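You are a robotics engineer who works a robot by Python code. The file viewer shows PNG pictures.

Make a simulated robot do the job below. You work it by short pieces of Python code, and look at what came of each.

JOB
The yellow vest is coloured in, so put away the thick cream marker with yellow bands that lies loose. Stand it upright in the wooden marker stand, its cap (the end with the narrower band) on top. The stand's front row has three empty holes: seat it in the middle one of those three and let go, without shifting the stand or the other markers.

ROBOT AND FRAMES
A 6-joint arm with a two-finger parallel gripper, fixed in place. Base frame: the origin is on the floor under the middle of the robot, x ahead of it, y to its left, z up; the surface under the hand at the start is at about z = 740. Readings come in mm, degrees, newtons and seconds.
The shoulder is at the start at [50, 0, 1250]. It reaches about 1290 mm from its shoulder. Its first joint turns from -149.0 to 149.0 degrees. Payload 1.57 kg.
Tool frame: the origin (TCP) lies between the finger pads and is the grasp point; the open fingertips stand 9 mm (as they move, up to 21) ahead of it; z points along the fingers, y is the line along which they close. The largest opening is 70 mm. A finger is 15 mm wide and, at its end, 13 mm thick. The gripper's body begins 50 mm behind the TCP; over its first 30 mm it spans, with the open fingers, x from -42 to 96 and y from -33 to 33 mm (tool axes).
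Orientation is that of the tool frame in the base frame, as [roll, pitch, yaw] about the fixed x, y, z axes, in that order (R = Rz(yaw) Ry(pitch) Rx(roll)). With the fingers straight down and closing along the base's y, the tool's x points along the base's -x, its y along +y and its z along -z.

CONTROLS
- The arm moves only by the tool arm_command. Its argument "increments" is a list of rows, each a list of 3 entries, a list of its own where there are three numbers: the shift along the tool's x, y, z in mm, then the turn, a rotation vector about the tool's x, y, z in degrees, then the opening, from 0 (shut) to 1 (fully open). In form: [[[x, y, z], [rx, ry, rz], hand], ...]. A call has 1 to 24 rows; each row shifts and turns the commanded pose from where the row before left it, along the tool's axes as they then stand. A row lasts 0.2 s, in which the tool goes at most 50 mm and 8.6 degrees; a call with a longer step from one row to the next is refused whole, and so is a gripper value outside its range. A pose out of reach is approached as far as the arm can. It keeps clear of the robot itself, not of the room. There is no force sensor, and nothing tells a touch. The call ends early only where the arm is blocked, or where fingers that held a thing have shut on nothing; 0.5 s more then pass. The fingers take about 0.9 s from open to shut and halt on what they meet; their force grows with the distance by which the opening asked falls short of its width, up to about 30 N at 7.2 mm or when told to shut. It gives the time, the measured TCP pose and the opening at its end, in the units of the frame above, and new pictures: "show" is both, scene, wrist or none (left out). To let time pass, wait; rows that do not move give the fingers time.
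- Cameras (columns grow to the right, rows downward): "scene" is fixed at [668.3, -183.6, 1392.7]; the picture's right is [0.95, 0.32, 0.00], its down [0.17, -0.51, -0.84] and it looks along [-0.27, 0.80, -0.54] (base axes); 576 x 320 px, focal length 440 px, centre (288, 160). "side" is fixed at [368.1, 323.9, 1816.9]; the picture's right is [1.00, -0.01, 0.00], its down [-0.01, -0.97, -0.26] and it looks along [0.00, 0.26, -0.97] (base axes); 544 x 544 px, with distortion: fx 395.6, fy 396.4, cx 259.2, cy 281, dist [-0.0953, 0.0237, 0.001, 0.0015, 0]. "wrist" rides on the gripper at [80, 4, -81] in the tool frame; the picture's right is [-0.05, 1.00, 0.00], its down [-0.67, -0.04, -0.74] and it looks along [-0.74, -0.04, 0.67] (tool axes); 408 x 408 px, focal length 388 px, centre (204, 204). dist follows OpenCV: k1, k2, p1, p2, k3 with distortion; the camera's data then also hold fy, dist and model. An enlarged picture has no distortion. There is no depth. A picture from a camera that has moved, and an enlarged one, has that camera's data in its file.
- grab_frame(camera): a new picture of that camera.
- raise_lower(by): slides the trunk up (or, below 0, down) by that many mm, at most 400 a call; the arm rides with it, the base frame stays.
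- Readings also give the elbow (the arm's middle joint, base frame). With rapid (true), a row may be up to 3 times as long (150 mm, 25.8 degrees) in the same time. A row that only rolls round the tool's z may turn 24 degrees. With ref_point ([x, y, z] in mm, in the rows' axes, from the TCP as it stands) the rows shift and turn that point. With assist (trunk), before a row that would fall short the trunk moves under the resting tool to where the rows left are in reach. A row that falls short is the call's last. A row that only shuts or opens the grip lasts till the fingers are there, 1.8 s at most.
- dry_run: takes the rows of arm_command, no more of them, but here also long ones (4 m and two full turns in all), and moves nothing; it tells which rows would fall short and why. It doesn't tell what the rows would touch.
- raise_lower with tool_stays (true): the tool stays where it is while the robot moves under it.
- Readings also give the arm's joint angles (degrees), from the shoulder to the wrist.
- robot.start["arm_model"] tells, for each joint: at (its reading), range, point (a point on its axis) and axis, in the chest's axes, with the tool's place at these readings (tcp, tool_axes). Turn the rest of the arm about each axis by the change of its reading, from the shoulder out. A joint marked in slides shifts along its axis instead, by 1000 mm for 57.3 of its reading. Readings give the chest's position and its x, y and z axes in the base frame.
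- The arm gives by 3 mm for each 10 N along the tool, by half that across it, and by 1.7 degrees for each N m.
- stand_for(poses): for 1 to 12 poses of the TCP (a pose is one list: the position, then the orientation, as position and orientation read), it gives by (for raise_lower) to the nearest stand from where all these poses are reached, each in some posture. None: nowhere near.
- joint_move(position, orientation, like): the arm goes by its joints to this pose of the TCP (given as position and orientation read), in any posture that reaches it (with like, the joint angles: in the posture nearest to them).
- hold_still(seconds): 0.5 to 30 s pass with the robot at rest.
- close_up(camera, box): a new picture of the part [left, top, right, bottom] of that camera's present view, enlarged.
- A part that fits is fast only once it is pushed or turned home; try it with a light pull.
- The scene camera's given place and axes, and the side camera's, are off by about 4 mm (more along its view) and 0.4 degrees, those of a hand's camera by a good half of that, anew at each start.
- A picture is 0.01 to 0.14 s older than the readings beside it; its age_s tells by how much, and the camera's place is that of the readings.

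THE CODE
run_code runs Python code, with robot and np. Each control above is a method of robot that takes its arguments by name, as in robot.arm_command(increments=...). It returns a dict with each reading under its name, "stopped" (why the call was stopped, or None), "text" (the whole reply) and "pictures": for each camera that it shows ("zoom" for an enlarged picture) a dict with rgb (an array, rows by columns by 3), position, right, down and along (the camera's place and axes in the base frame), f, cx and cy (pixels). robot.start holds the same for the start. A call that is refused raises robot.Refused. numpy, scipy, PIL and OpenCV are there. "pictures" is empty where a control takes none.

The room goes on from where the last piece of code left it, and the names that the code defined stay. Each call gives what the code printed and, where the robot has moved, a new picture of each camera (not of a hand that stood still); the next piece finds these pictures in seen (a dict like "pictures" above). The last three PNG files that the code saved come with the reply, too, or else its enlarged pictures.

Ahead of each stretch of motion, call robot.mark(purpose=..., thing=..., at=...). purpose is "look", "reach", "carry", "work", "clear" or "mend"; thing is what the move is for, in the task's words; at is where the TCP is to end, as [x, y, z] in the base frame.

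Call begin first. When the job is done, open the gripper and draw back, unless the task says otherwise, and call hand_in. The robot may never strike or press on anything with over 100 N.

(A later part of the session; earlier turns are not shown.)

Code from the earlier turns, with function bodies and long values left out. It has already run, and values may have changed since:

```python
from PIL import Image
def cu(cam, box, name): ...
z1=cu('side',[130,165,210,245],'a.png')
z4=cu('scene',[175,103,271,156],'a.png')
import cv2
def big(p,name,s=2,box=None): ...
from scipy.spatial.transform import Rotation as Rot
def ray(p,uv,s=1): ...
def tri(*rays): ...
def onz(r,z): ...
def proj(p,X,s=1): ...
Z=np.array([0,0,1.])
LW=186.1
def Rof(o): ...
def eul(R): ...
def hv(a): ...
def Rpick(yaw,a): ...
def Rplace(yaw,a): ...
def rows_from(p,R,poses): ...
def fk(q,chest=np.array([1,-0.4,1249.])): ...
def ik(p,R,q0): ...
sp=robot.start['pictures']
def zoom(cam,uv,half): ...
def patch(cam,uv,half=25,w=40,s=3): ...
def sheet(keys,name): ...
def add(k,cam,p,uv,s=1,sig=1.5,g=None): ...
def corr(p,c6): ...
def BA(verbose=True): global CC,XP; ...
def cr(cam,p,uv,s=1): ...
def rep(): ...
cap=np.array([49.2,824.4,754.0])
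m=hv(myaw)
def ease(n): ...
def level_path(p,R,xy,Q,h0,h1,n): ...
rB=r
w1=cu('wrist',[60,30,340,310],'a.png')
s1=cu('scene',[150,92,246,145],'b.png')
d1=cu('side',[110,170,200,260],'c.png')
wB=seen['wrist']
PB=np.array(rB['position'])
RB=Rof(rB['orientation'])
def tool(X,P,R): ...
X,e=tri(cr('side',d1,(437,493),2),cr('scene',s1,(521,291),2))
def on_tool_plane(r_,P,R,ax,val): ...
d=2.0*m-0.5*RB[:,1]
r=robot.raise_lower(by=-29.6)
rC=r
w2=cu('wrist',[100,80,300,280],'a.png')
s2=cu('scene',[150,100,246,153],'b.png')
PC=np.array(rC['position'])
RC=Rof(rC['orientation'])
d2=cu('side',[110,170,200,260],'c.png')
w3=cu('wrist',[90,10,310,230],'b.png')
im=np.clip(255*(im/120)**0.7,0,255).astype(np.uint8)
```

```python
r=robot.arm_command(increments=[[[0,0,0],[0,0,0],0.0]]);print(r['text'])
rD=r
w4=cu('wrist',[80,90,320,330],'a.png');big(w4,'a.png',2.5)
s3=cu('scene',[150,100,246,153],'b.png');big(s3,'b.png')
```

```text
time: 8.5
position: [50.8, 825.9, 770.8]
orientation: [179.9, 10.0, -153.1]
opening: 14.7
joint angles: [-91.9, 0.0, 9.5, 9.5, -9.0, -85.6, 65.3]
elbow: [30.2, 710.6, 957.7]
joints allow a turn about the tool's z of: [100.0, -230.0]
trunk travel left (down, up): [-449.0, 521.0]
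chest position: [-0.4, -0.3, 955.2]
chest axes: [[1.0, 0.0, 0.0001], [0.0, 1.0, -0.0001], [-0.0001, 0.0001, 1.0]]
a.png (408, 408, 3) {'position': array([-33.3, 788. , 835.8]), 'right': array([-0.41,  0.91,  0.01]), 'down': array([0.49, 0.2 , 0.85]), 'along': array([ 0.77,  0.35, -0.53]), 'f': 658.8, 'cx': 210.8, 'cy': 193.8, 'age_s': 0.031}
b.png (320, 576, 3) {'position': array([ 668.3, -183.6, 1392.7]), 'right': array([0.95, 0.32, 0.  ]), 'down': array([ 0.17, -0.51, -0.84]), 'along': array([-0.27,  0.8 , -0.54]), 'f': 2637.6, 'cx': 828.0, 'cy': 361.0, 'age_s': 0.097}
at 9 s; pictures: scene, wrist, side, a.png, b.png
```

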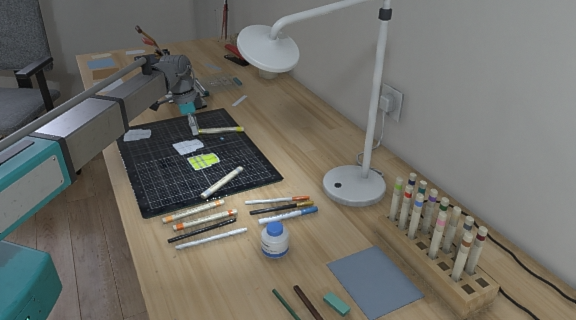

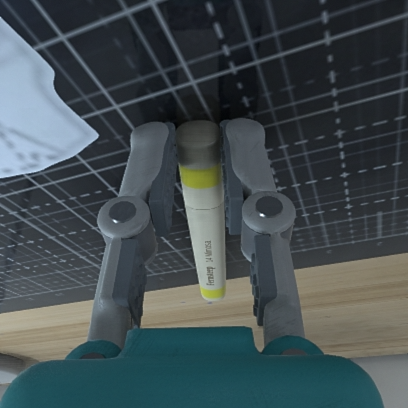

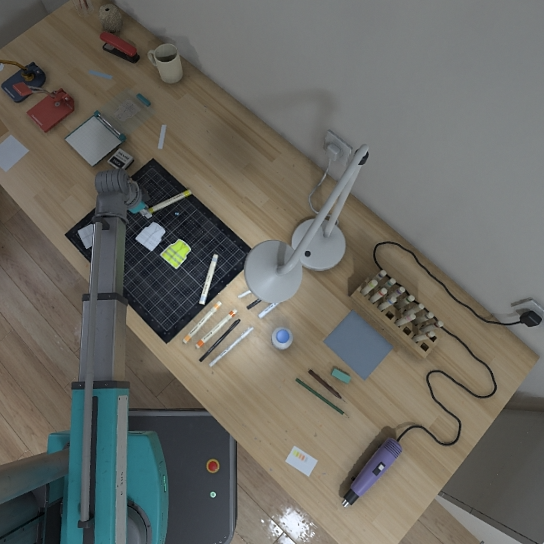

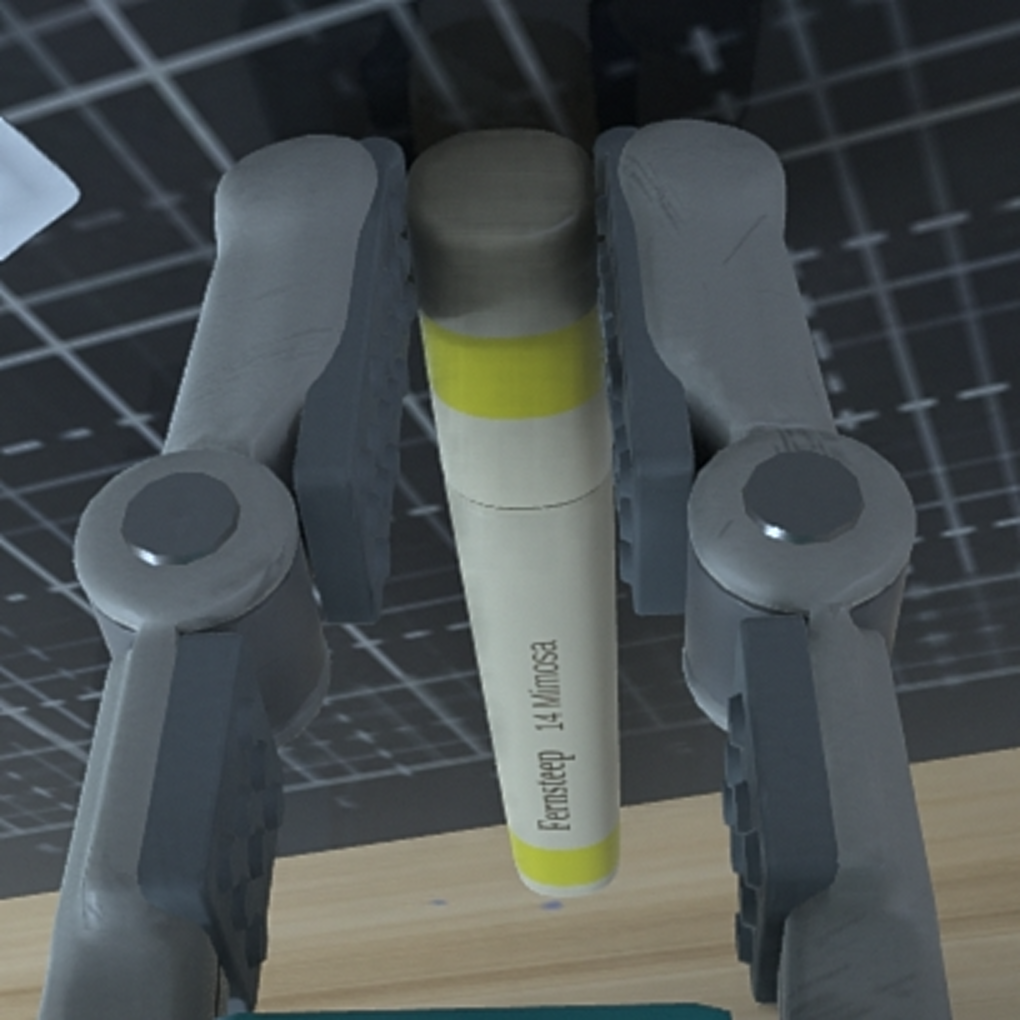

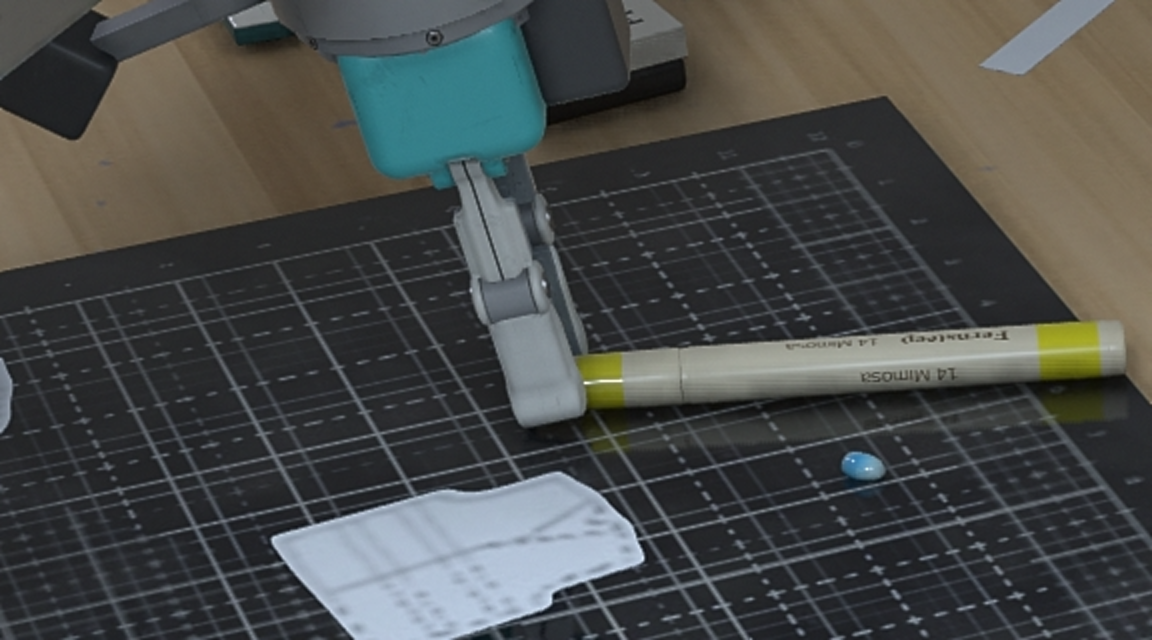

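```python
from scipy.interpolate import PchipInterpolator, CubicSpline
H=np.mean([XP['h6_'+k] for k in ['FL','FR','BL','BR']],0)
e=(XP['h8_FL']+XP['h8_BL']-XP['h4_FL']-XP['h4_BL']);hyaw=np.degrees(np.arctan2(e[1],e[0]))+90
h=hv(hyaw);rowv=hv(hyaw-90);print(H,hyaw)
lamp=tri(cr('side',sp['side'],(273,271)),cr('scene',sp['scene'],(268,48)))[0]
glue=tri(cr('side',sp['side'],(282,335)),cr('scene',sp['scene'],(274,226)))[0];print(lamp,glue)
capT=np.array([6,-1.3,16.3]);tailT=capT+146*np.array([-np.cos(np.radians(10)),0,np.sin(np.radians(10))])
Rp=Rplace(hyaw,10)
def plan(P,R,qs,Rp,n=24,verbose=True):
    Wa=P-LW*R[:,2];wz=Wa[2]
    Pe=H-Rp@tailT;We=Pe-LW*Rp[:,2];We[2]=wz;Pe=We+LW*Rp[:,2]
    Wm=We-55*h
    qm=ik(Wm+LW*Rp[:,2],Rp,[-29,0,4,4,55,-19,122]);qe=ik(Pe,Rp,qm);qa=ik(P,R,qs)
    def mid(az,rad,u):
        q=qa+(qm-qa)*u;q[0]=-az;q[2]=q[3]=2.19+(rad-556.5)/2*57.3/1000;return q
    K=np.array([qa,mid(76,600,0.12),mid(58,500,0.32),mid(40,510,0.72),qm,qe])
    sp_=PchipInterpolator([0,0.26,0.48,0.70,0.91,1],K)
    out=[]
    t=np.linspace(0,1,n+1);v=np.minimum(1,np.minimum((t[1:]+t[:-1])/2/0.15,(1-(t[1:]+t[:-1])/2)/0.22));ss=np.cumsum(v)/v.sum()
    for s in ss:
        q=sp_(s);p,M=fk(q);M=Rot.from_matrix(M).as_matrix();p[2]=wz+LW*M[2,2];out.append((p,M,0.0))
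        W=p-LW*M[:,2];T=p+M@tailT
        pts=[(W,65),(p+M@np.array([80,0,-81]),28),(p+M@np.array([0,0,-90]),55),(p,30)]
        cl=min(np.linalg.norm(a-lamp)-rr-60 for a,rr in pts)
        mk=[p+M@(capT+(tailT-capT)*k) for k in np.linspace(0,1,8)]
        cg=min(np.hypot(max(0,np.linalg.norm((a-glue)[:2])-30),max(0,a[2]-glue[2]))-9 for a in mk)
        if verbose: print(q[[0,2,4,5,6]],'tcp',p.round(),'tail',T.round(),'lamp %.0f glue %.0f'%(cl,cg),'rel hole %.0f %.0f'%((T-H)@h,(T-H)@rowv))
    return out
PD=np.array(rD['position']);RD=Rof(rD['orientation'])
pl=plan(PD+[0,0,125],RD,rD['joint angles'],Rp)
rows=rows_from(PD+[0,0,125],RD,pl)
print([(round(np.linalg.norm(a)),round(np.linalg.norm(b),1)) for a,b,_ in rows])
print(robot.dry_run(increments=rows)['text'])
```

```text
[765.11 458.74 793.39] 44.982899412152754
[ 401.    523.27 1142.83] [435.12 453.35 801.61]
[-91.69   9.3   -8.94 -85.62  65.56] tcp [ 56. 819. 896.] tail [184. 882. 879.] lamp 347 glue 464 rel hole -112 -710
[-90.57   8.7   -8.56 -85.25  65.86] tcp [ 71. 799. 896.] tail [201. 859. 878.] lamp 322 glue 436 rel hole -117 -682
[-88.61   7.73  -7.76 -84.49  66.48] tcp [ 95. 767. 896.] tail [227. 821. 877.] lamp 281 glue 391 rel hole -125 -637
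[-85.69   6.47  -6.36 -83.15  67.57] tcp [126. 724. 895.] tail [261. 770. 875.] lamp 228 glue 330 rel hole -136 -576
[-82.48   5.28  -4.62 -81.49  68.92] tcp [156. 684. 896.] tail [294. 720. 872.] lamp 177 glue 272 rel hole -149 -518
[-79.09   4.23  -2.66 -79.61  70.45] tcp [185. 647. 896.] tail [324. 673. 869.] lamp 132 glue 218 rel hole -161 -464
[-75.53   3.33  -0.53 -77.58  72.1 ] tcp [212. 615. 897.] tail [352. 630. 867.] lamp 92 glue 169 rel hole -172 -413
[-71.64   2.43   1.92 -75.23  74.01] tcp [238. 583. 899.] tail [378. 585. 864.] lamp 59 glue 120 rel hole -185 -363
[-67.42   1.57   4.85 -72.43  76.28] tcp [264. 551. 902.] tail [402. 540. 861.] lamp 36 glue 77 rel hole -200 -314
[-63.07   0.9    8.26 -69.18  78.93] tcp [291. 526. 907.] tail [424. 501. 858.] lamp 25 glue 50 rel hole -212 -272
[-58.76   0.58  12.16 -65.44  81.96] tcp [320. 512. 914.] tail [446. 475. 855.] lamp 21 glue 44 rel hole -214 -237
[-54.5    0.58  17.13 -60.7   85.81] tcp [356. 509. 924.] tail [471. 461. 853.] lamp 20 glue 43 rel hole -206 -209
[-50.11   0.63  23.67 -54.45  90.89] tcp [396. 507. 940.] tail [495. 451. 852.] lamp 30 glue 50 rel hole -196 -186
[-45.8    0.7   30.81 -47.62  96.44] tcp [440. 500. 961.] tail [520. 445. 855.] lamp 5 glue 67 rel hole -184 -164
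[-41.79   0.8   37.54 -41.18 101.67] tcp [485. 487. 982.] tail [545. 438. 861.] lamp -1 glue 91 rel hole -171 -141
[-38.1    0.98  43.31 -35.73 106.06] tcp [ 529.  469. 1000.] tail [573. 430. 868.] lamp 31 glue 119 rel hole -156 -116
[-34.05   1.47  49.52 -30.12 110.35] tcp [ 585.  446. 1018.] tail [614. 423. 879.] lamp 90 glue 161 rel hole -132 -81
[-30.36   2.21  55.19 -24.98 114.31] tcp [ 645.  422. 1034.] tail [663. 417. 892.] lamp 153 glue 211 rel hole -102 -42
[-27.94   3.02  58.91 -21.25 117.48] tcp [ 695.  406. 1044.] tail [707. 415. 901.] lamp 182 glue 255 rel hole -72 -10
[-27.5    3.69  59.6  -19.81 119.26] tcp [ 721.  410. 1047.] tail [732. 423. 904.] lamp 190 glue 279 rel hole -48 2
[-27.79   4.24  59.18 -19.19 120.26] tcp [ 738.  421. 1048.] tail [748. 436. 905.] lamp 191 glue 293 rel hole -28 4
[-28.29   4.66  58.44 -18.92 120.8 ] tcp [ 748.  433. 1047.] tail [758. 447. 905.] lamp 189 glue 302 rel hole -13 3
[-28.74   4.92  57.76 -18.85 121.03] tcp [ 753.  442. 1047.] tail [764. 456. 904.] lamp 187 glue 307 rel hole -3 1
[-28.92   5.01  57.49 -18.84 121.09] tcp [ 754.  446. 1047.] tail [765. 459. 904.] lamp 186 glue 308 rel hole 0 0
[(8, np.float64(0.5)), (25, np.float64(1.5)), (40, np.float64(2.7)), (53, np.float64(4.4)), (50, np.float64(5.1)), (46, np.float64(5.6)), (42, np.float64(6.0)), (42, np.float64(6.9)), (41, np.float64(7.9)), (37, np.float64(8.9)), (33, np.float64(9.8)), (37, np.float64(11.7)), (43, np.float64(14.7)), (49, np.float64(16.0)), (51, np.float64(15.3)), (51, np.float64(13.3)), (64, np.float64(14.0)), (66, np.float64(12.9)), (53, np.float64(9.2)), (27, np.float64(3.1)), (20, np.float64(0.7)), (16, np.float64(0.3)), (11, np.float64(0.6)), (4, np.float64(0.3))]
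every row is in reach
at 9 s; pictures: scene, wrist, side
```

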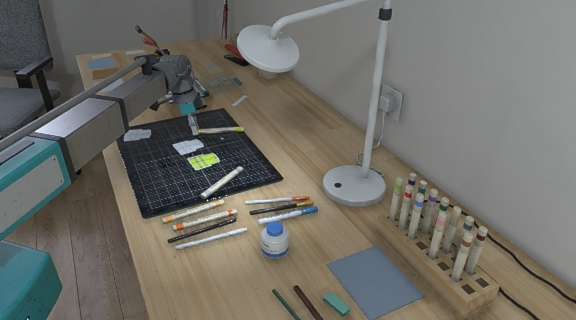

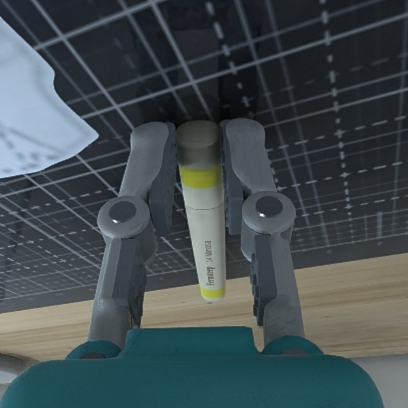

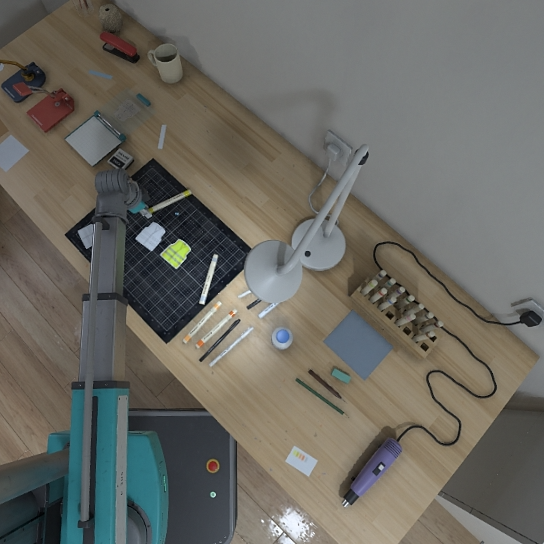

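```python
def plan(P,R,qs,Rp,verbose=True):
    Wa=P-LW*R[:,2];wz=Wa[2]
    Pe=H-Rp@tailT;We=Pe-LW*Rp[:,2];We[2]=wz;Pe=We+LW*Rp[:,2]
    Wm=We-55*h
    qm=ik(Wm+LW*Rp[:,2],Rp,[-29,0,4,4,55,-19,122]);qe=ik(Pe,Rp,qm);qa=ik(P,R,qs)
    def mid(az,rad,a,b,c):
        e=2.19+(rad-556.5)/2*57.3/1000;return np.array([-az,0,e,e,a,b,c])
    K=np.array([qa,mid(77,595,-3,-84,83),mid(59,497,4,-79,101),mid(41,497,17,-65,114),mid(30,525,47,-31,118),qm,qe])
    sp_=PchipInterpolator([0,0.22,0.40,0.58,0.79,0.92,1],K)
    def pose(s):
        q=sp_(s);p,M=fk(q);M=Rot.from_matrix(M).as_matrix();p[2]=wz+LW*M[2,2];return p,M,q
    segs=[]
    for s0,s1_ in [(0,0.58),(0.58,1)]:
        sv=np.linspace(s0,s1_,200);ps=[pose(s) for s in sv]
        c=np.r_[0,np.cumsum([max(np.linalg.norm(b[0]-a[0])/42,np.degrees(Rot.from_matrix(a[1].T@b[1]).magnitude())/7.6) for a,b in zip(ps,ps[1:])])]
        up=[0.3,0.7];dn=[0.7,0.3] if s0==0 else [0.8,0.6,0.4,0.25,0.1]
        v=np.array(up+[1]*int(np.ceil(c[-1]-sum(up)-sum(dn)))+dn);ss=np.interp(np.cumsum(v)/v.sum()*c[-1],c,sv);out=[]
        for s in ss:
            p,M,q=pose(s);out.append((p,M,0.0))
            W=p-LW*M[:,2];T=p+M@tailT
            pts=[(W,65),(p+M@np.array([80,0,-81]),28),(p+M@np.array([0,0,-90]),55),(p,30)]
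            cl=min(np.linalg.norm(a-lamp)-rr-60 for a,rr in pts)
            mk=[p+M@(capT+(tailT-capT)*k) for k in np.linspace(0,1,8)]
            cg=min(np.hypot(max(0,np.linalg.norm((a-glue)[:2])-30),max(0,a[2]-glue[2]))-9 for a in mk)
            if verbose: print(q[[0,2,4,5,6]],'tcp',p.round(),'tail',T.round(),'lamp %.0f glue %.0f'%(cl,cg),'rel hole %.0f %.0f'%((T-H)@h,(T-H)@rowv))
        segs.append(out)
        if verbose: print()
    return segs
LIFT=100
sg=plan(PD+[0,0,LIFT],RD,rD['joint angles'],Rp)
rows=rows_from(PD+[0,0,LIFT],RD,sg[0]+sg[1])
print(len(sg[0]),len(sg[1]),[(round(np.linalg.norm(a)),round(float(np.linalg.norm(b)),1)) for a,b,_ in rows])
print(robot.dry_run(increments=rows_from(PD+[0,0,LIFT],RD,(sg[0]+sg[1])[::-2][::-1]))['text'])
```

```text
[-91.6    9.2   -8.87 -85.72  66.08] tcp [ 57. 815. 871.] tail [186. 877. 853.] lamp 348 glue 455 rel hole -114 -705
[-90.48   8.5   -8.4  -85.68  67.53] tcp [ 72. 791. 870.] tail [203. 846. 852.] lamp 321 glue 420 rel hole -124 -671
[-88.7    7.52  -7.68 -85.56  69.73] tcp [ 93. 756. 870.] tail [228. 802. 850.] lamp 283 glue 370 rel hole -137 -623
[-86.7    6.55  -6.87 -85.36  72.12] tcp [115. 721. 870.] tail [252. 757. 848.] lamp 245 glue 319 rel hole -152 -574
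[-84.46   5.62  -5.97 -85.09  74.72] tcp [137. 686. 870.] tail [277. 712. 845.] lamp 208 glue 267 rel hole -167 -524
[-81.94   4.71  -4.96 -84.74  77.56] tcp [160. 652. 869.] tail [301. 665. 842.] lamp 172 glue 215 rel hole -183 -474
[-79.1    3.84  -3.83 -84.32  80.7 ] tcp [183. 618. 869.] tail [324. 617. 839.] lamp 137 glue 163 rel hole -201 -424
[-75.9    3.03  -2.58 -83.82  84.19] tcp [207. 585. 869.] tail [346. 568. 835.] lamp 105 glue 111 rel hole -220 -374
[-72.46   2.24  -1.33 -83.14  87.89] tcp [230. 552. 869.] tail [365. 518. 832.] lamp 77 glue 63 rel hole -241 -325
[-68.94   1.54  -0.1  -82.28  91.58] tcp [252. 521. 870.] tail [381. 472. 828.] lamp 58 glue 29 rel hole -263 -281
[-65.37   0.96   1.22 -81.26  95.16] tcp [273. 494. 870.] tail [394. 431. 824.] lamp 47 glue 19 rel hole -282 -242
[-61.75   0.59   2.71 -80.05  98.59] tcp [296. 473. 871.] tail [407. 397. 820.] lamp 41 glue 29 rel hole -297 -210
[-58.05   0.49   4.48 -78.6  101.79] tcp [321. 460. 872.] tail [421. 373. 815.] lamp 36 glue 37 rel hole -303 -183
[-54.38   0.49   6.43 -76.73 104.79] tcp [349. 450. 874.] tail [437. 355. 811.] lamp 36 glue 38 rel hole -305 -159
[-50.77   0.49   8.55 -74.47 107.6 ] tcp [376. 440. 877.] tail [452. 340. 806.] lamp 44 glue 37 rel hole -306 -137
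[-47.28   0.49  10.92 -71.82 110.17] tcp [403. 430. 880.] tail [466. 327. 802.] lamp 57 glue 40 rel hole -305 -118
[-43.97   0.49  13.67 -68.71 112.38] tcp [429. 421. 886.] tail [480. 318. 799.] lamp 75 glue 46 rel hole -301 -102
[-41.84   0.49  15.92 -66.19 113.6 ] tcp [446. 416. 890.] tail [490. 315. 797.] lamp 79 glue 53 rel hole -296 -93
[-41.     0.49  17.   -65.   114.  ] tcp [453. 414. 893.] tail [494. 315. 797.] lamp 78 glue 57 rel hole -293 -90

[-40.27   0.49  18.07 -63.81 114.32] tcp [460. 413. 895.] tail [498. 316. 797.] lamp 78 glue 60 rel hole -290 -88
[-38.8    0.51  20.66 -60.85 114.93] tcp [474. 413. 902.] tail [508. 320. 797.] lamp 77 glue 68 rel hole -280 -84
[-37.03   0.56  24.47 -56.38 115.62] tcp [494. 414. 913.] tail [522. 330. 800.] lamp 78 glue 80 rel hole -263 -80
[-35.5    0.64  28.36 -51.8  116.18] tcp [514. 415. 925.] tail [538. 341. 804.] lamp 82 glue 94 rel hole -244 -77
[-34.13   0.73  32.31 -47.16 116.65] tcp [534. 415. 939.] tail [555. 351. 811.] lamp 90 glue 109 rel hole -225 -73
[-32.88   0.85  36.31 -42.52 117.07] tcp [554. 413. 953.] tail [573. 361. 820.] lamp 101 glue 125 rel hole -205 -67
[-31.71   0.99  40.38 -37.92 117.45] tcp [575. 410. 967.] tail [592. 370. 830.] lamp 115 glue 141 rel hole -186 -60
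[-30.6    1.16  44.58 -33.41 117.8 ] tcp [596. 405. 981.] tail [612. 377. 841.] lamp 132 glue 158 rel hole -166 -51
[-29.53   1.44  49.05 -29.15 118.14] tcp [620. 401. 995.] tail [634. 385. 852.] lamp 153 glue 178 rel hole -145 -41
[-28.53   2.02  53.93 -25.16 118.34] tcp [ 652.  399. 1007.] tail [664. 396. 864.] lamp 179 glue 206 rel hole -115 -27
[-27.73   2.83  58.21 -21.7  118.54] tcp [ 689.  401. 1018.] tail [700. 410. 875.] lamp 190 glue 241 rel hole -80 -11
[-27.49   3.61  59.62 -19.93 118.91] tcp [ 719.  409. 1022.] tail [730. 422. 879.] lamp 196 glue 269 rel hole -51 1
[-27.89   4.25  59.28 -19.2  119.72] tcp [ 737.  422. 1023.] tail [748. 436. 880.] lamp 196 glue 285 rel hole -28 4
[-28.4    4.66  58.55 -18.92 120.45] tcp [ 747.  434. 1023.] tail [758. 448. 880.] lamp 194 glue 294 rel hole -12 2
[-28.77   4.91  57.83 -18.85 120.91] tcp [ 752.  442. 1022.] tail [763. 456. 879.] lamp 193 glue 299 rel hole -3 1
[-28.92   5.01  57.49 -18.84 121.09] tcp [ 754.  446. 1022.] tail [765. 459. 879.] lamp 192 glue 301 rel hole 0 0

19 16 [(12, 1.1), (29, 2.6), (41, 4.1), (41, 4.5), (41, 4.9), (41, 5.5), (41, 6.1), (41, 6.9), (41, 7.3), (38, 7.4), (34, 7.4), (31, 7.4), (29, 7.4), (29, 7.4), (29, 7.4), (29, 7.4), (28, 7.4), (19, 5.2), (8, 2.2), (7, 2.1), (16, 4.9), (23, 7.0), (23, 7.0), (24, 7.0), (25, 7.0), (25, 7.0), (26, 7.0), (28, 7.0), (34, 7.0), (39, 6.1), (31, 2.7), (23, 0.6), (15, 0.2), (10, 0.4), (4, 0.2)]
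every row is in reach
at 9 s; pictures: scene, wrist, side
```

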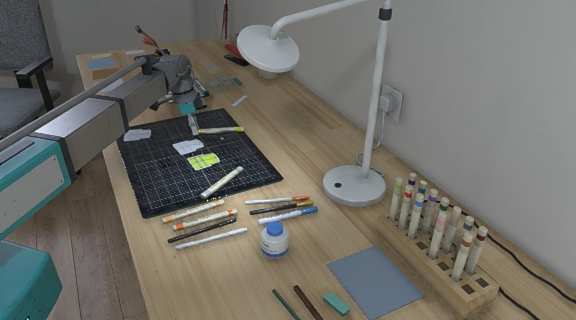

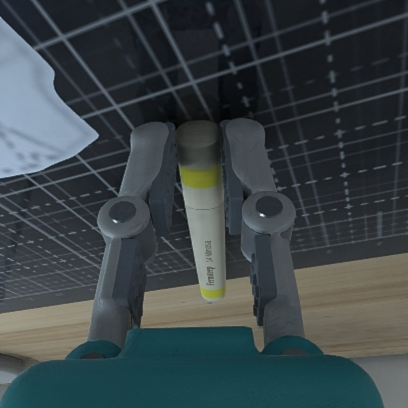

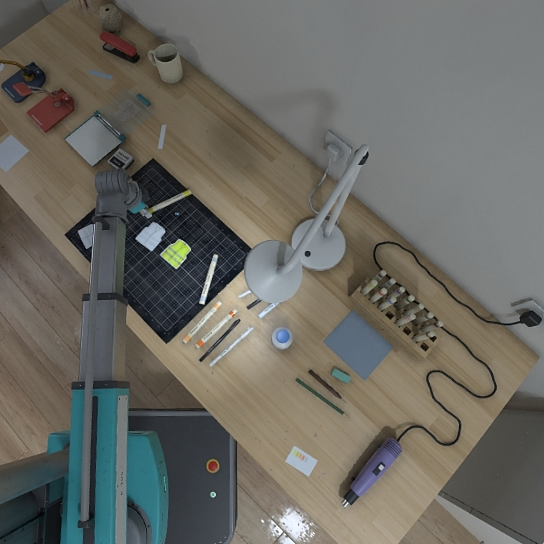

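```python
Pfinal=H-Rp@tailT+np.array([0,0,-27]);print(Pfinal)
robot.mark(purpose='carry',thing='thick cream marker with yellow bands',at=Pfinal.tolist())
r=robot.raise_lower(by=105);print(r['text']);rE=r
w5=cu('wrist',[80,90,320,330],'a.png');big(w5,'a.png',2.5)
s4=cu('scene',[150,70,246,123],'b.png');big(s4,'b.png')
d3=cu('side',[105,155,195,245],'c.png');big(d3,'c.png')
```

```text
[753.94 445.73 909.31]
time: 10.2
position: [51.9, 825.8, 875.9]
orientation: [179.9, 10.0, -153.1]
opening: 14.7
joint angles: [-91.9, 0.0, 9.5, 9.5, -9.0, -85.6, 65.3]
elbow: [30.1, 710.0, 1059.0]
trunk travel left (down, up): [-554.0, 416.0]
chest position: [0.1, 0.2, 1059.8]
chest axes: [[1.0, 0.0, 0.0001], [0.0, 1.0, -0.0002], [-0.0001, 0.0002, 1.0]]
a.png (408, 408, 3) {'position': array([-33.3, 788.2, 940.8]), 'right': array([-0.41,  0.91,  0.01]), 'down': array([0.49, 0.2 , 0.85]), 'along': array([ 0.77,  0.35, -0.53]), 'f': 658.8, 'cx': 210.8, 'cy': 193.8, 'age_s': 0.044}
b.png (320, 576, 3) {'position': array([ 668.3, -183.6, 1392.7]), 'right': array([0.95, 0.32, 0.  ]), 'down': array([ 0.17, -0.51, -0.84]), 'along': array([-0.27,  0.8 , -0.54]), 'f': 2637.6, 'cx': 828.0, 'cy': 541.0, 'age_s': 0.076}
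c.png (544, 544, 3) {'position': array([ 368.1,  323.9, 1816.9]), 'right': array([ 1.  , -0.01,  0.  ]), 'down': array([-0.01, -0.97, -0.26]), 'along': array([ 0.  ,  0.26, -0.97]), 'f': 2291.0, 'cx': 917.3, 'cy': 750.4, 'age_s': 0.106}
at 10 s; pictures: scene, wrist, side, a.png, b.png, c.png
```

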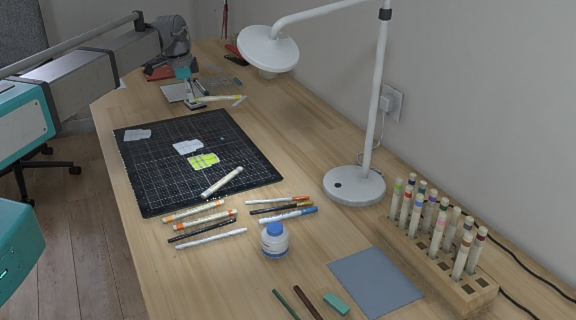

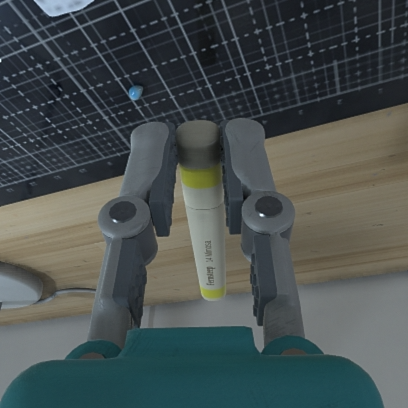

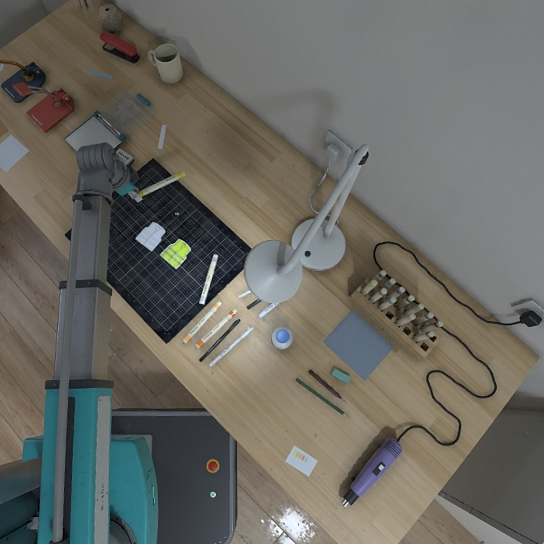

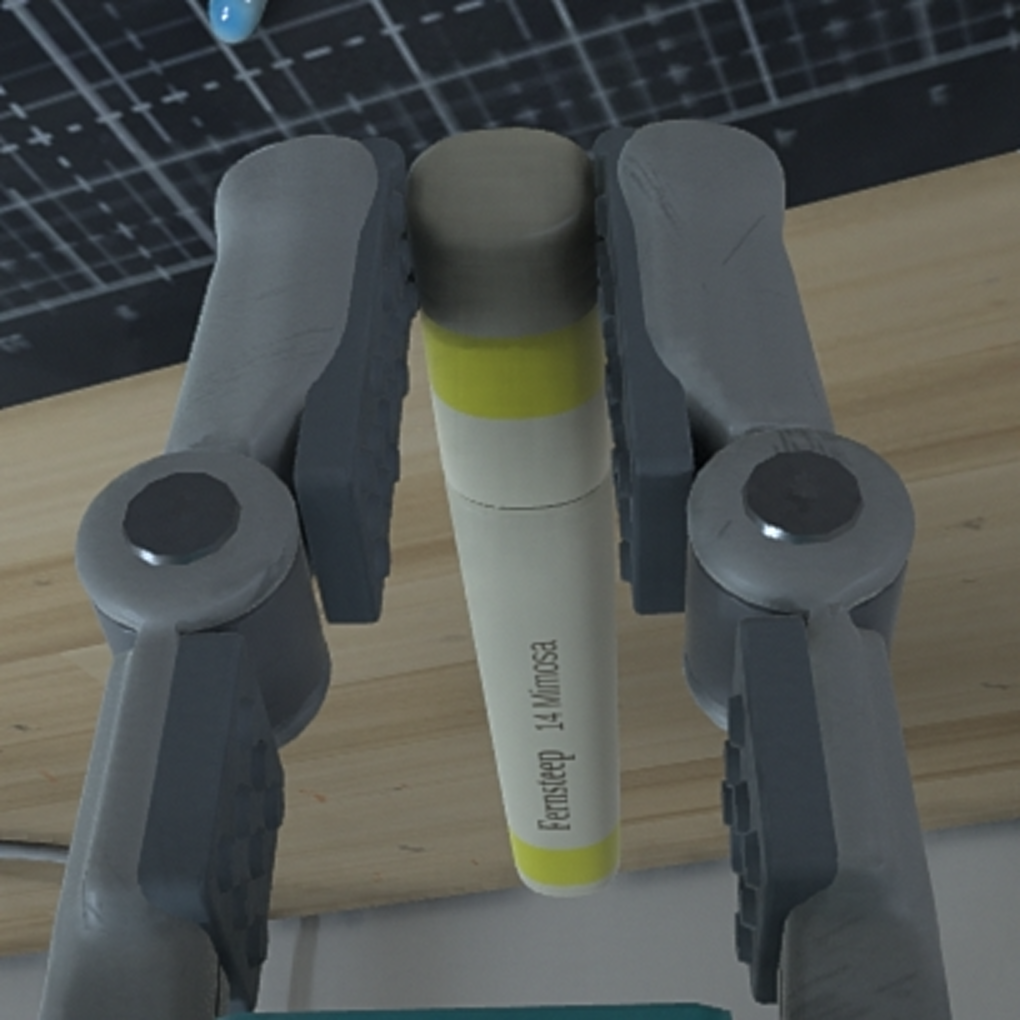

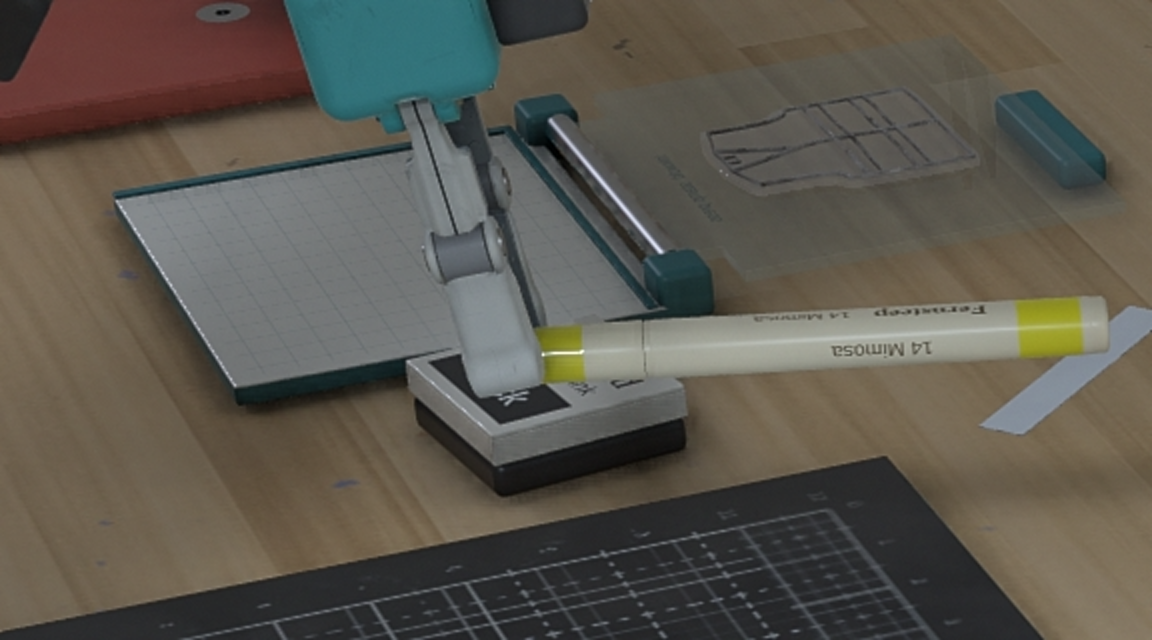

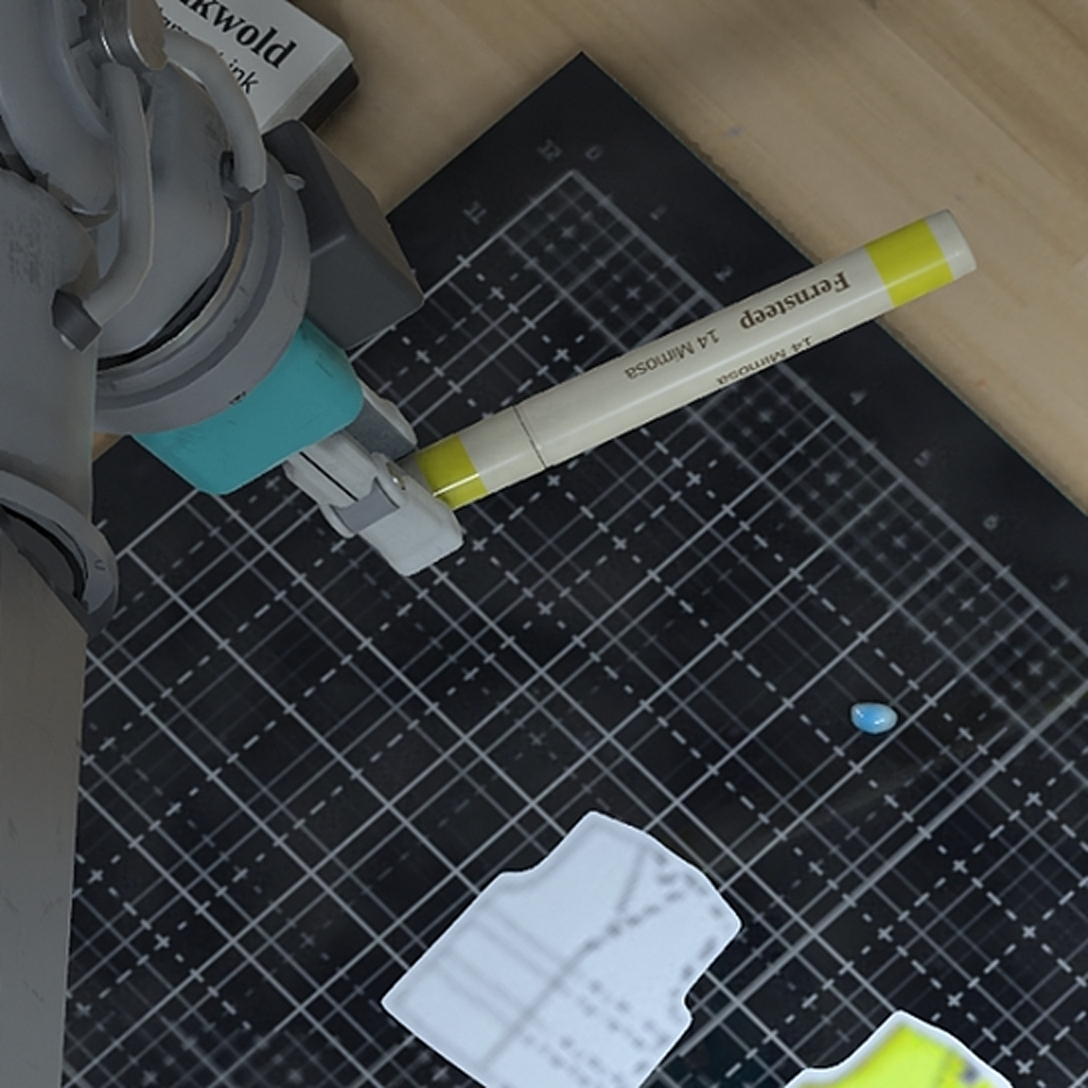

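```python
PE=np.array(rE['position']);RE=Rof(rE['orientation'])
sg=plan(PE,RE,rE['joint angles'],Rp,verbose=False)
ra=rows_from(PE,RE,sg[0]);rb=rows_from(sg[0][-1][0],sg[0][-1][1],sg[1])
t=robot.dry_run(increments=ra)['text'];print(t)
if t.startswith('every'):
    r=robot.arm_command(increments=ra);print(r['text'],sg[0][-1][0],eul(sg[0][-1][1]))
    if r['stopped'] is None and r['opening']>13.5 and np.linalg.norm(np.array(r['position'])-sg[0][-1][0])<5:
        r=robot.arm_command(increments=rb);print(r['text'],sg[1][-1][0],eul(sg[1][-1][1]))
rF=r
w6=cu('wrist',[80,90,320,330],'a.png');big(w6,'a.png',2.5)
```

```text
every row is in reach
time: 14.4
position: [454.0, 414.5, 898.0]
orientation: [163.7, -25.7, 107.2]
opening: 14.7
joint angles: [-40.8, 0.0, 0.5, 0.5, 17.2, -65.0, 113.5]
elbow: [352.6, 259.6, 1061.0]
joints allow a turn about the tool's z of: [50.0, -280.0]
trunk travel left (down, up): [-554.0, 416.0]
chest position: [0.3, 0.0, 1059.9]
chest axes: [[1.0, 0.0, -0.0001], [0.0, 1.0, 0.0], [0.0001, 0.0, 1.0]] [453.24 414.39 897.88] [163.9  -25.57 106.88]
time: 18.1
position: [754.9, 446.0, 1027.3]
orientation: [179.3, -80.2, 45.9]
opening: 14.7
joint angles: [-28.8, 0.0, 5.1, 5.1, 58.3, -19.1, 120.1]
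elbow: [540.0, 267.9, 1060.4]
joints allow a turn about the tool's z of: [50.0, -290.0]
trunk travel left (down, up): [-554.0, 416.0]
chest position: [1.0, -0.1, 1059.7]
chest axes: [[1.0, 0.0, -0.0001], [0.0, 1.0, -0.0001], [0.0001, 0.0001, 1.0]] [ 753.94  445.73 1026.86] [180.   -80.    44.98]
a.png (408, 408, 3) {'position': array([ 711.2,  399. , 1118.2]), 'right': array([ 0.7 , -0.71, -0.05]), 'down': array([-0.62, -0.58, -0.53]), 'along': array([ 0.34,  0.4 , -0.85]), 'f': 658.8, 'cx': 210.8, 'cy': 193.8, 'age_s': 0.039}
at 18 s; pictures: scene, wrist, side, a.png
```

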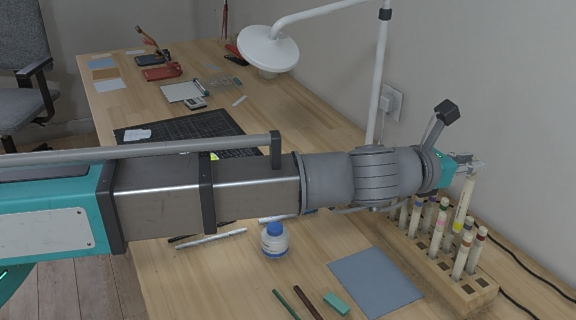

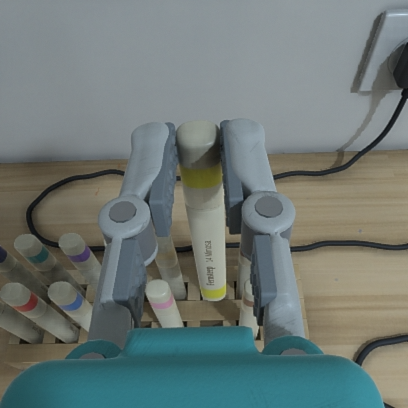

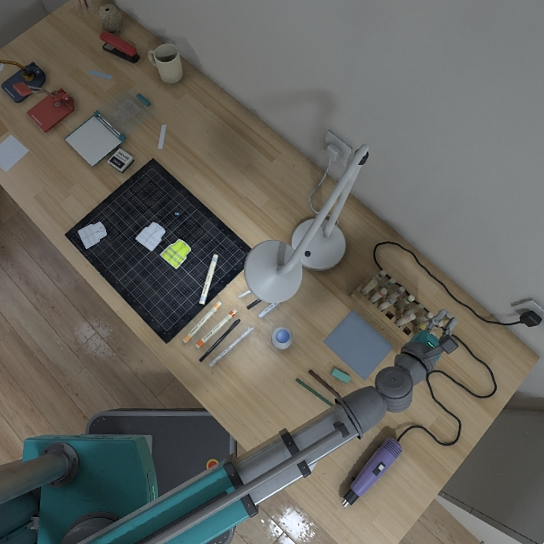

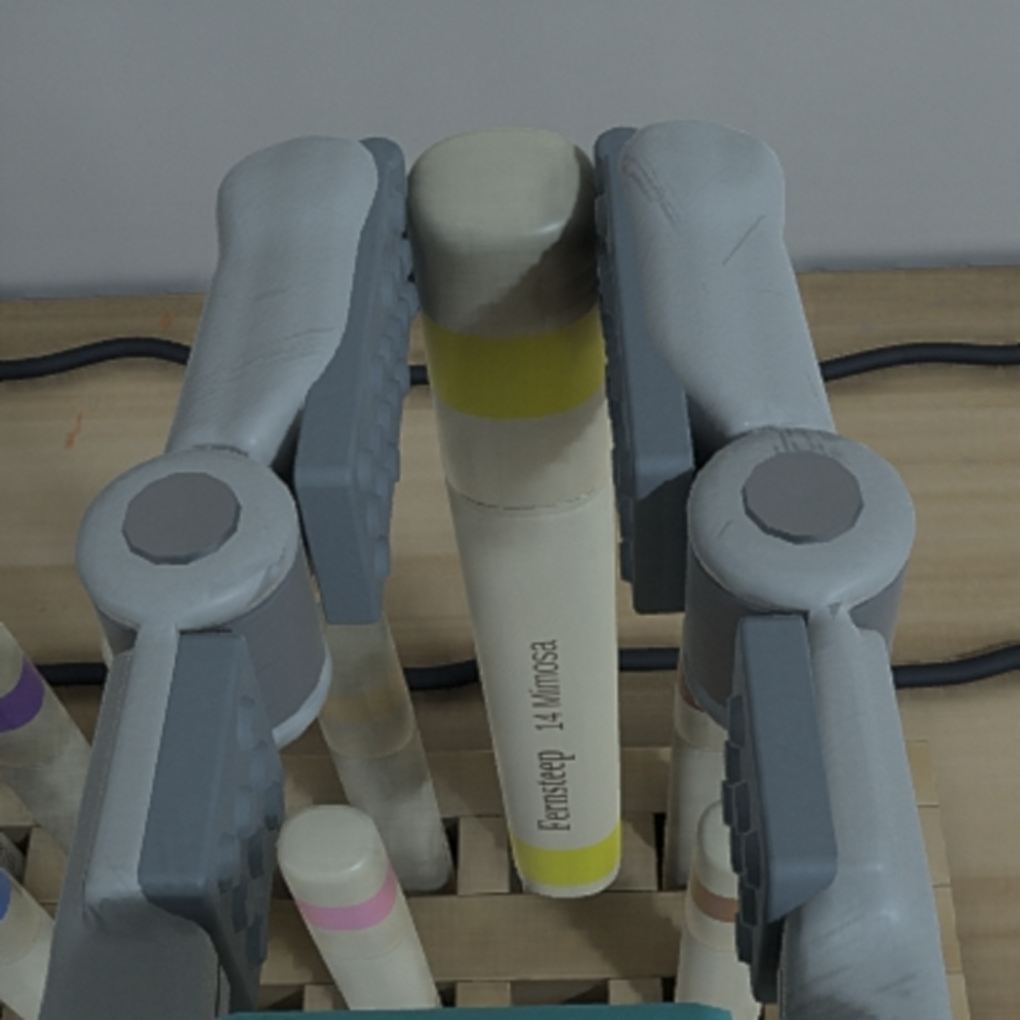

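```python
PF=np.array(rF['position']);RF=Rof(rF['orientation'])
print('tail by reading',PF+RF@tailT,'cap',PF+RF@capT)
def over(cam,p,name,pts,s=2,lines=()):
    im=cv2.resize(p['rgb'],None,fx=s,fy=s,interpolation=cv2.INTER_CUBIC);q=corr(p,CC[cam])
    for a,b in lines: cv2.line(im,tuple(np.round(proj(q,a,s)-.5).astype(int).tolist()),tuple(np.round(proj(q,b,s)-.5).astype(int).tolist()),(0,255,255),1,cv2.LINE_AA)
    for X in pts: cv2.circle(im,tuple(np.round(proj(q,X,s)-.5).astype(int).tolist()),2,(255,0,0),-1)
    Image.fromarray(im).save(name)
hc=[XP['h6_'+k] for k in ['FL','FR','BR','BL']]
s5=cu('scene',[340,150,576,281],'a.png');over('scene',s5,'a.png',hc+[PF+RF@tailT,PF+RF@capT],2.5,[(H,H+240*Z)])
d5=cu('side',[385,290,475,380],'b.png');over('side',d5,'b.png',hc+[PF+RF@tailT,PF+RF@capT],2,[(H,H+240*Z)])
w7=cu('wrist',[0,220,150,370],'c.png');over('wrist',w7,'c.png',[XP[k] for k in XP if k[0]=='h'],2.5)
```

```text
tail by reading [766.58 459.19 884.44] cap [ 766.01  459.04 1030.44]
a.png (320, 576, 3) {'position': array([ 668.3, -183.6, 1392.7]), 'right': array([0.95, 0.32, 0.  ]), 'down': array([ 0.17, -0.51, -0.84]), 'along': array([-0.27,  0.8 , -0.54]), 'f': 1072.9, 'cx': -126.9, 'cy': 24.5, 'age_s': 0.105}
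b.png (544, 544, 3) {'position': array([ 368.1,  323.9, 1816.9]), 'right': array([ 1.  , -0.01,  0.  ]), 'down': array([-0.01, -0.97, -0.26]), 'along': array([ 0.  ,  0.26, -0.97]), 'f': 2251.7, 'cx': -722.2, 'cy': -43.5, 'age_s': 0.068}
c.png (408, 408, 3) {'position': array([ 711.2,  399. , 1118.2]), 'right': array([ 0.7 , -0.71, -0.05]), 'down': array([-0.62, -0.58, -0.53]), 'along': array([ 0.34,  0.4 , -0.85]), 'f': 1054.1, 'cx': 554.9, 'cy': -43.5, 'age_s': 0.039}
at 18 s; pictures: a.png, b.png, c.png
```

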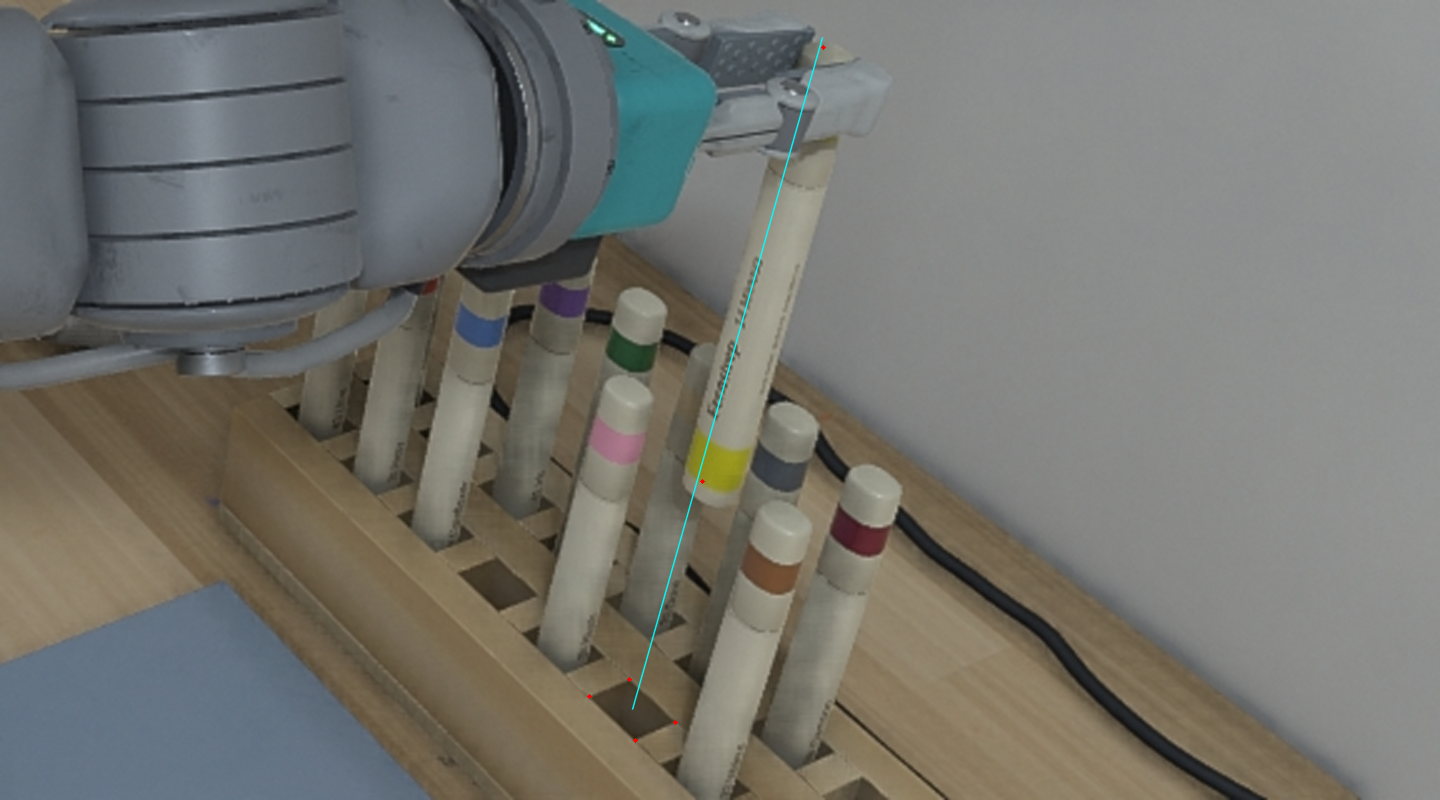

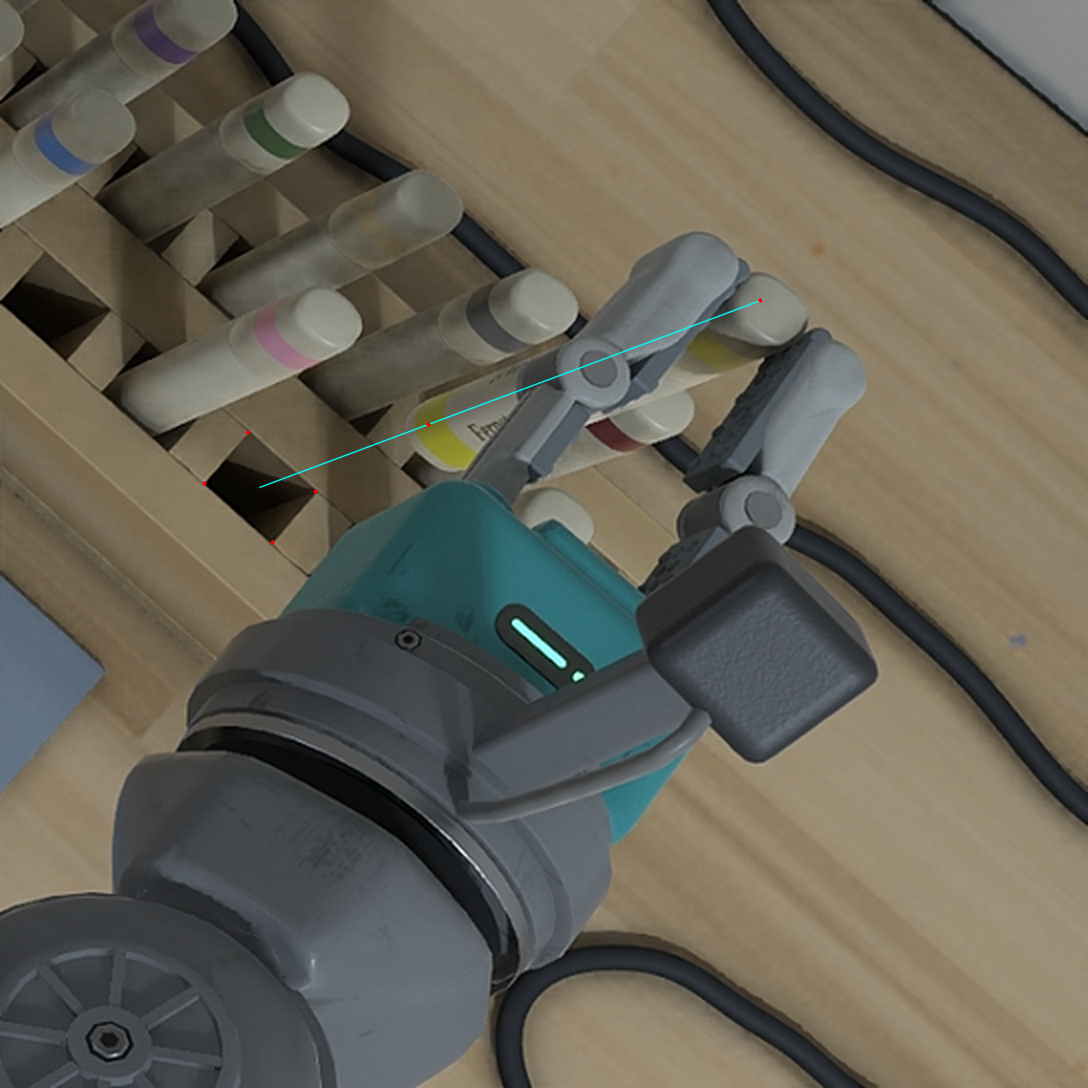

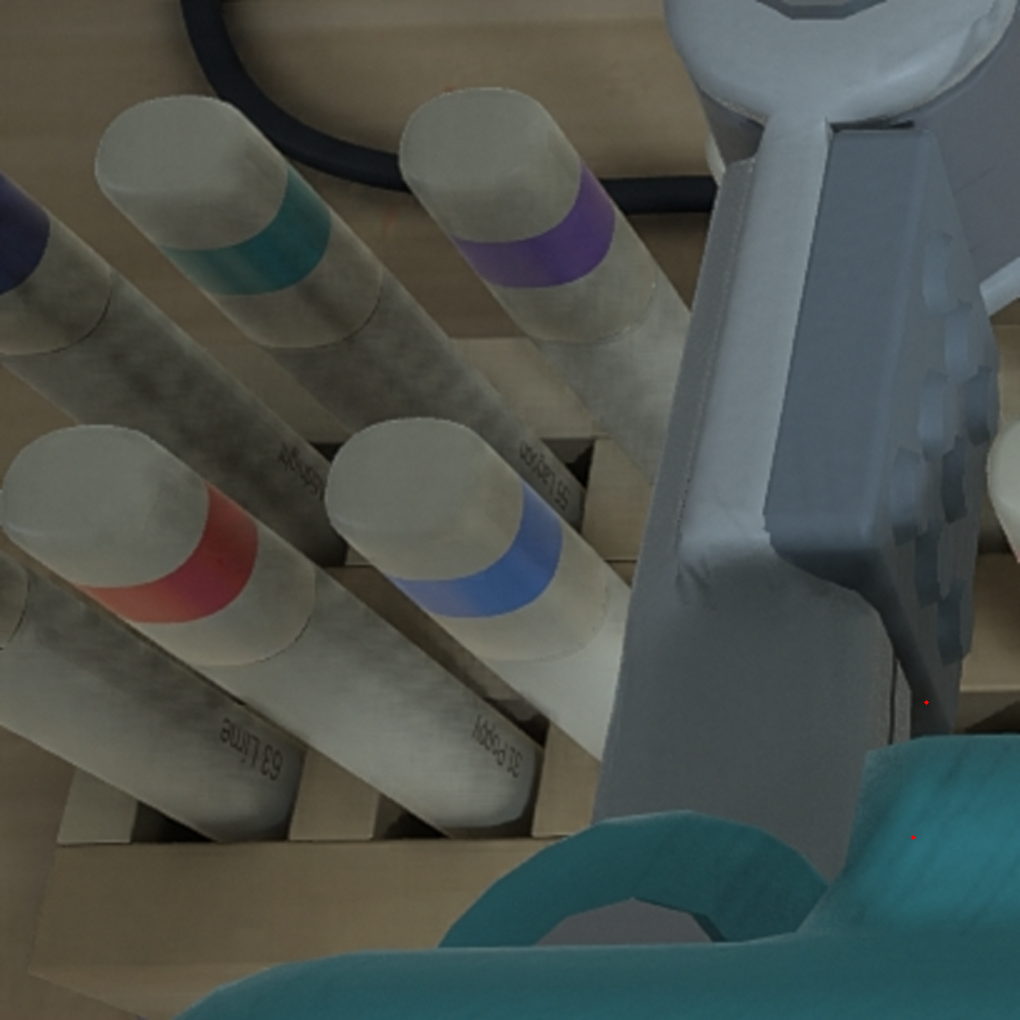

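```python
s6=cu('scene',[410,195,506,248],'a.png');big(s6,'a.png',4,(200,110,400,270))
s7=cu('scene',[425,145,521,198],'b.png');big(s7,'b.png',4,(190,40,390,240))
d6=cu('side',[405,300,465,360],'c.png');big(d6,'c.png',2)
```

```text
a.png (320, 576, 3) {'position': array([ 668.3, -183.6, 1392.7]), 'right': array([0.95, 0.32, 0.  ]), 'down': array([ 0.17, -0.51, -0.84]), 'along': array([-0.27,  0.8 , -0.54]), 'f': 2637.6, 'cx': -732.0, 'cy': -209.0, 'age_s': 0.105}
b.png (320, 576, 3) {'position': array([ 668.3, -183.6, 1392.7]), 'right': array([0.95, 0.32, 0.  ]), 'down': array([ 0.17, -0.51, -0.84]), 'along': array([-0.27,  0.8 , -0.54]), 'f': 2637.6, 'cx': -822.0, 'cy': 91.0, 'age_s': 0.105}
c.png (544, 544, 3) {'position': array([ 368.1,  323.9, 1816.9]), 'right': array([ 1.  , -0.01,  0.  ]), 'down': array([-0.01, -0.97, -0.26]), 'along': array([ 0.  ,  0.26, -0.97]), 'f': 3375.9, 'cx': -1258.5, 'cy': -155.0, 'age_s': 0.068}
at 18 s; pictures: a.png, b.png, c.png
```

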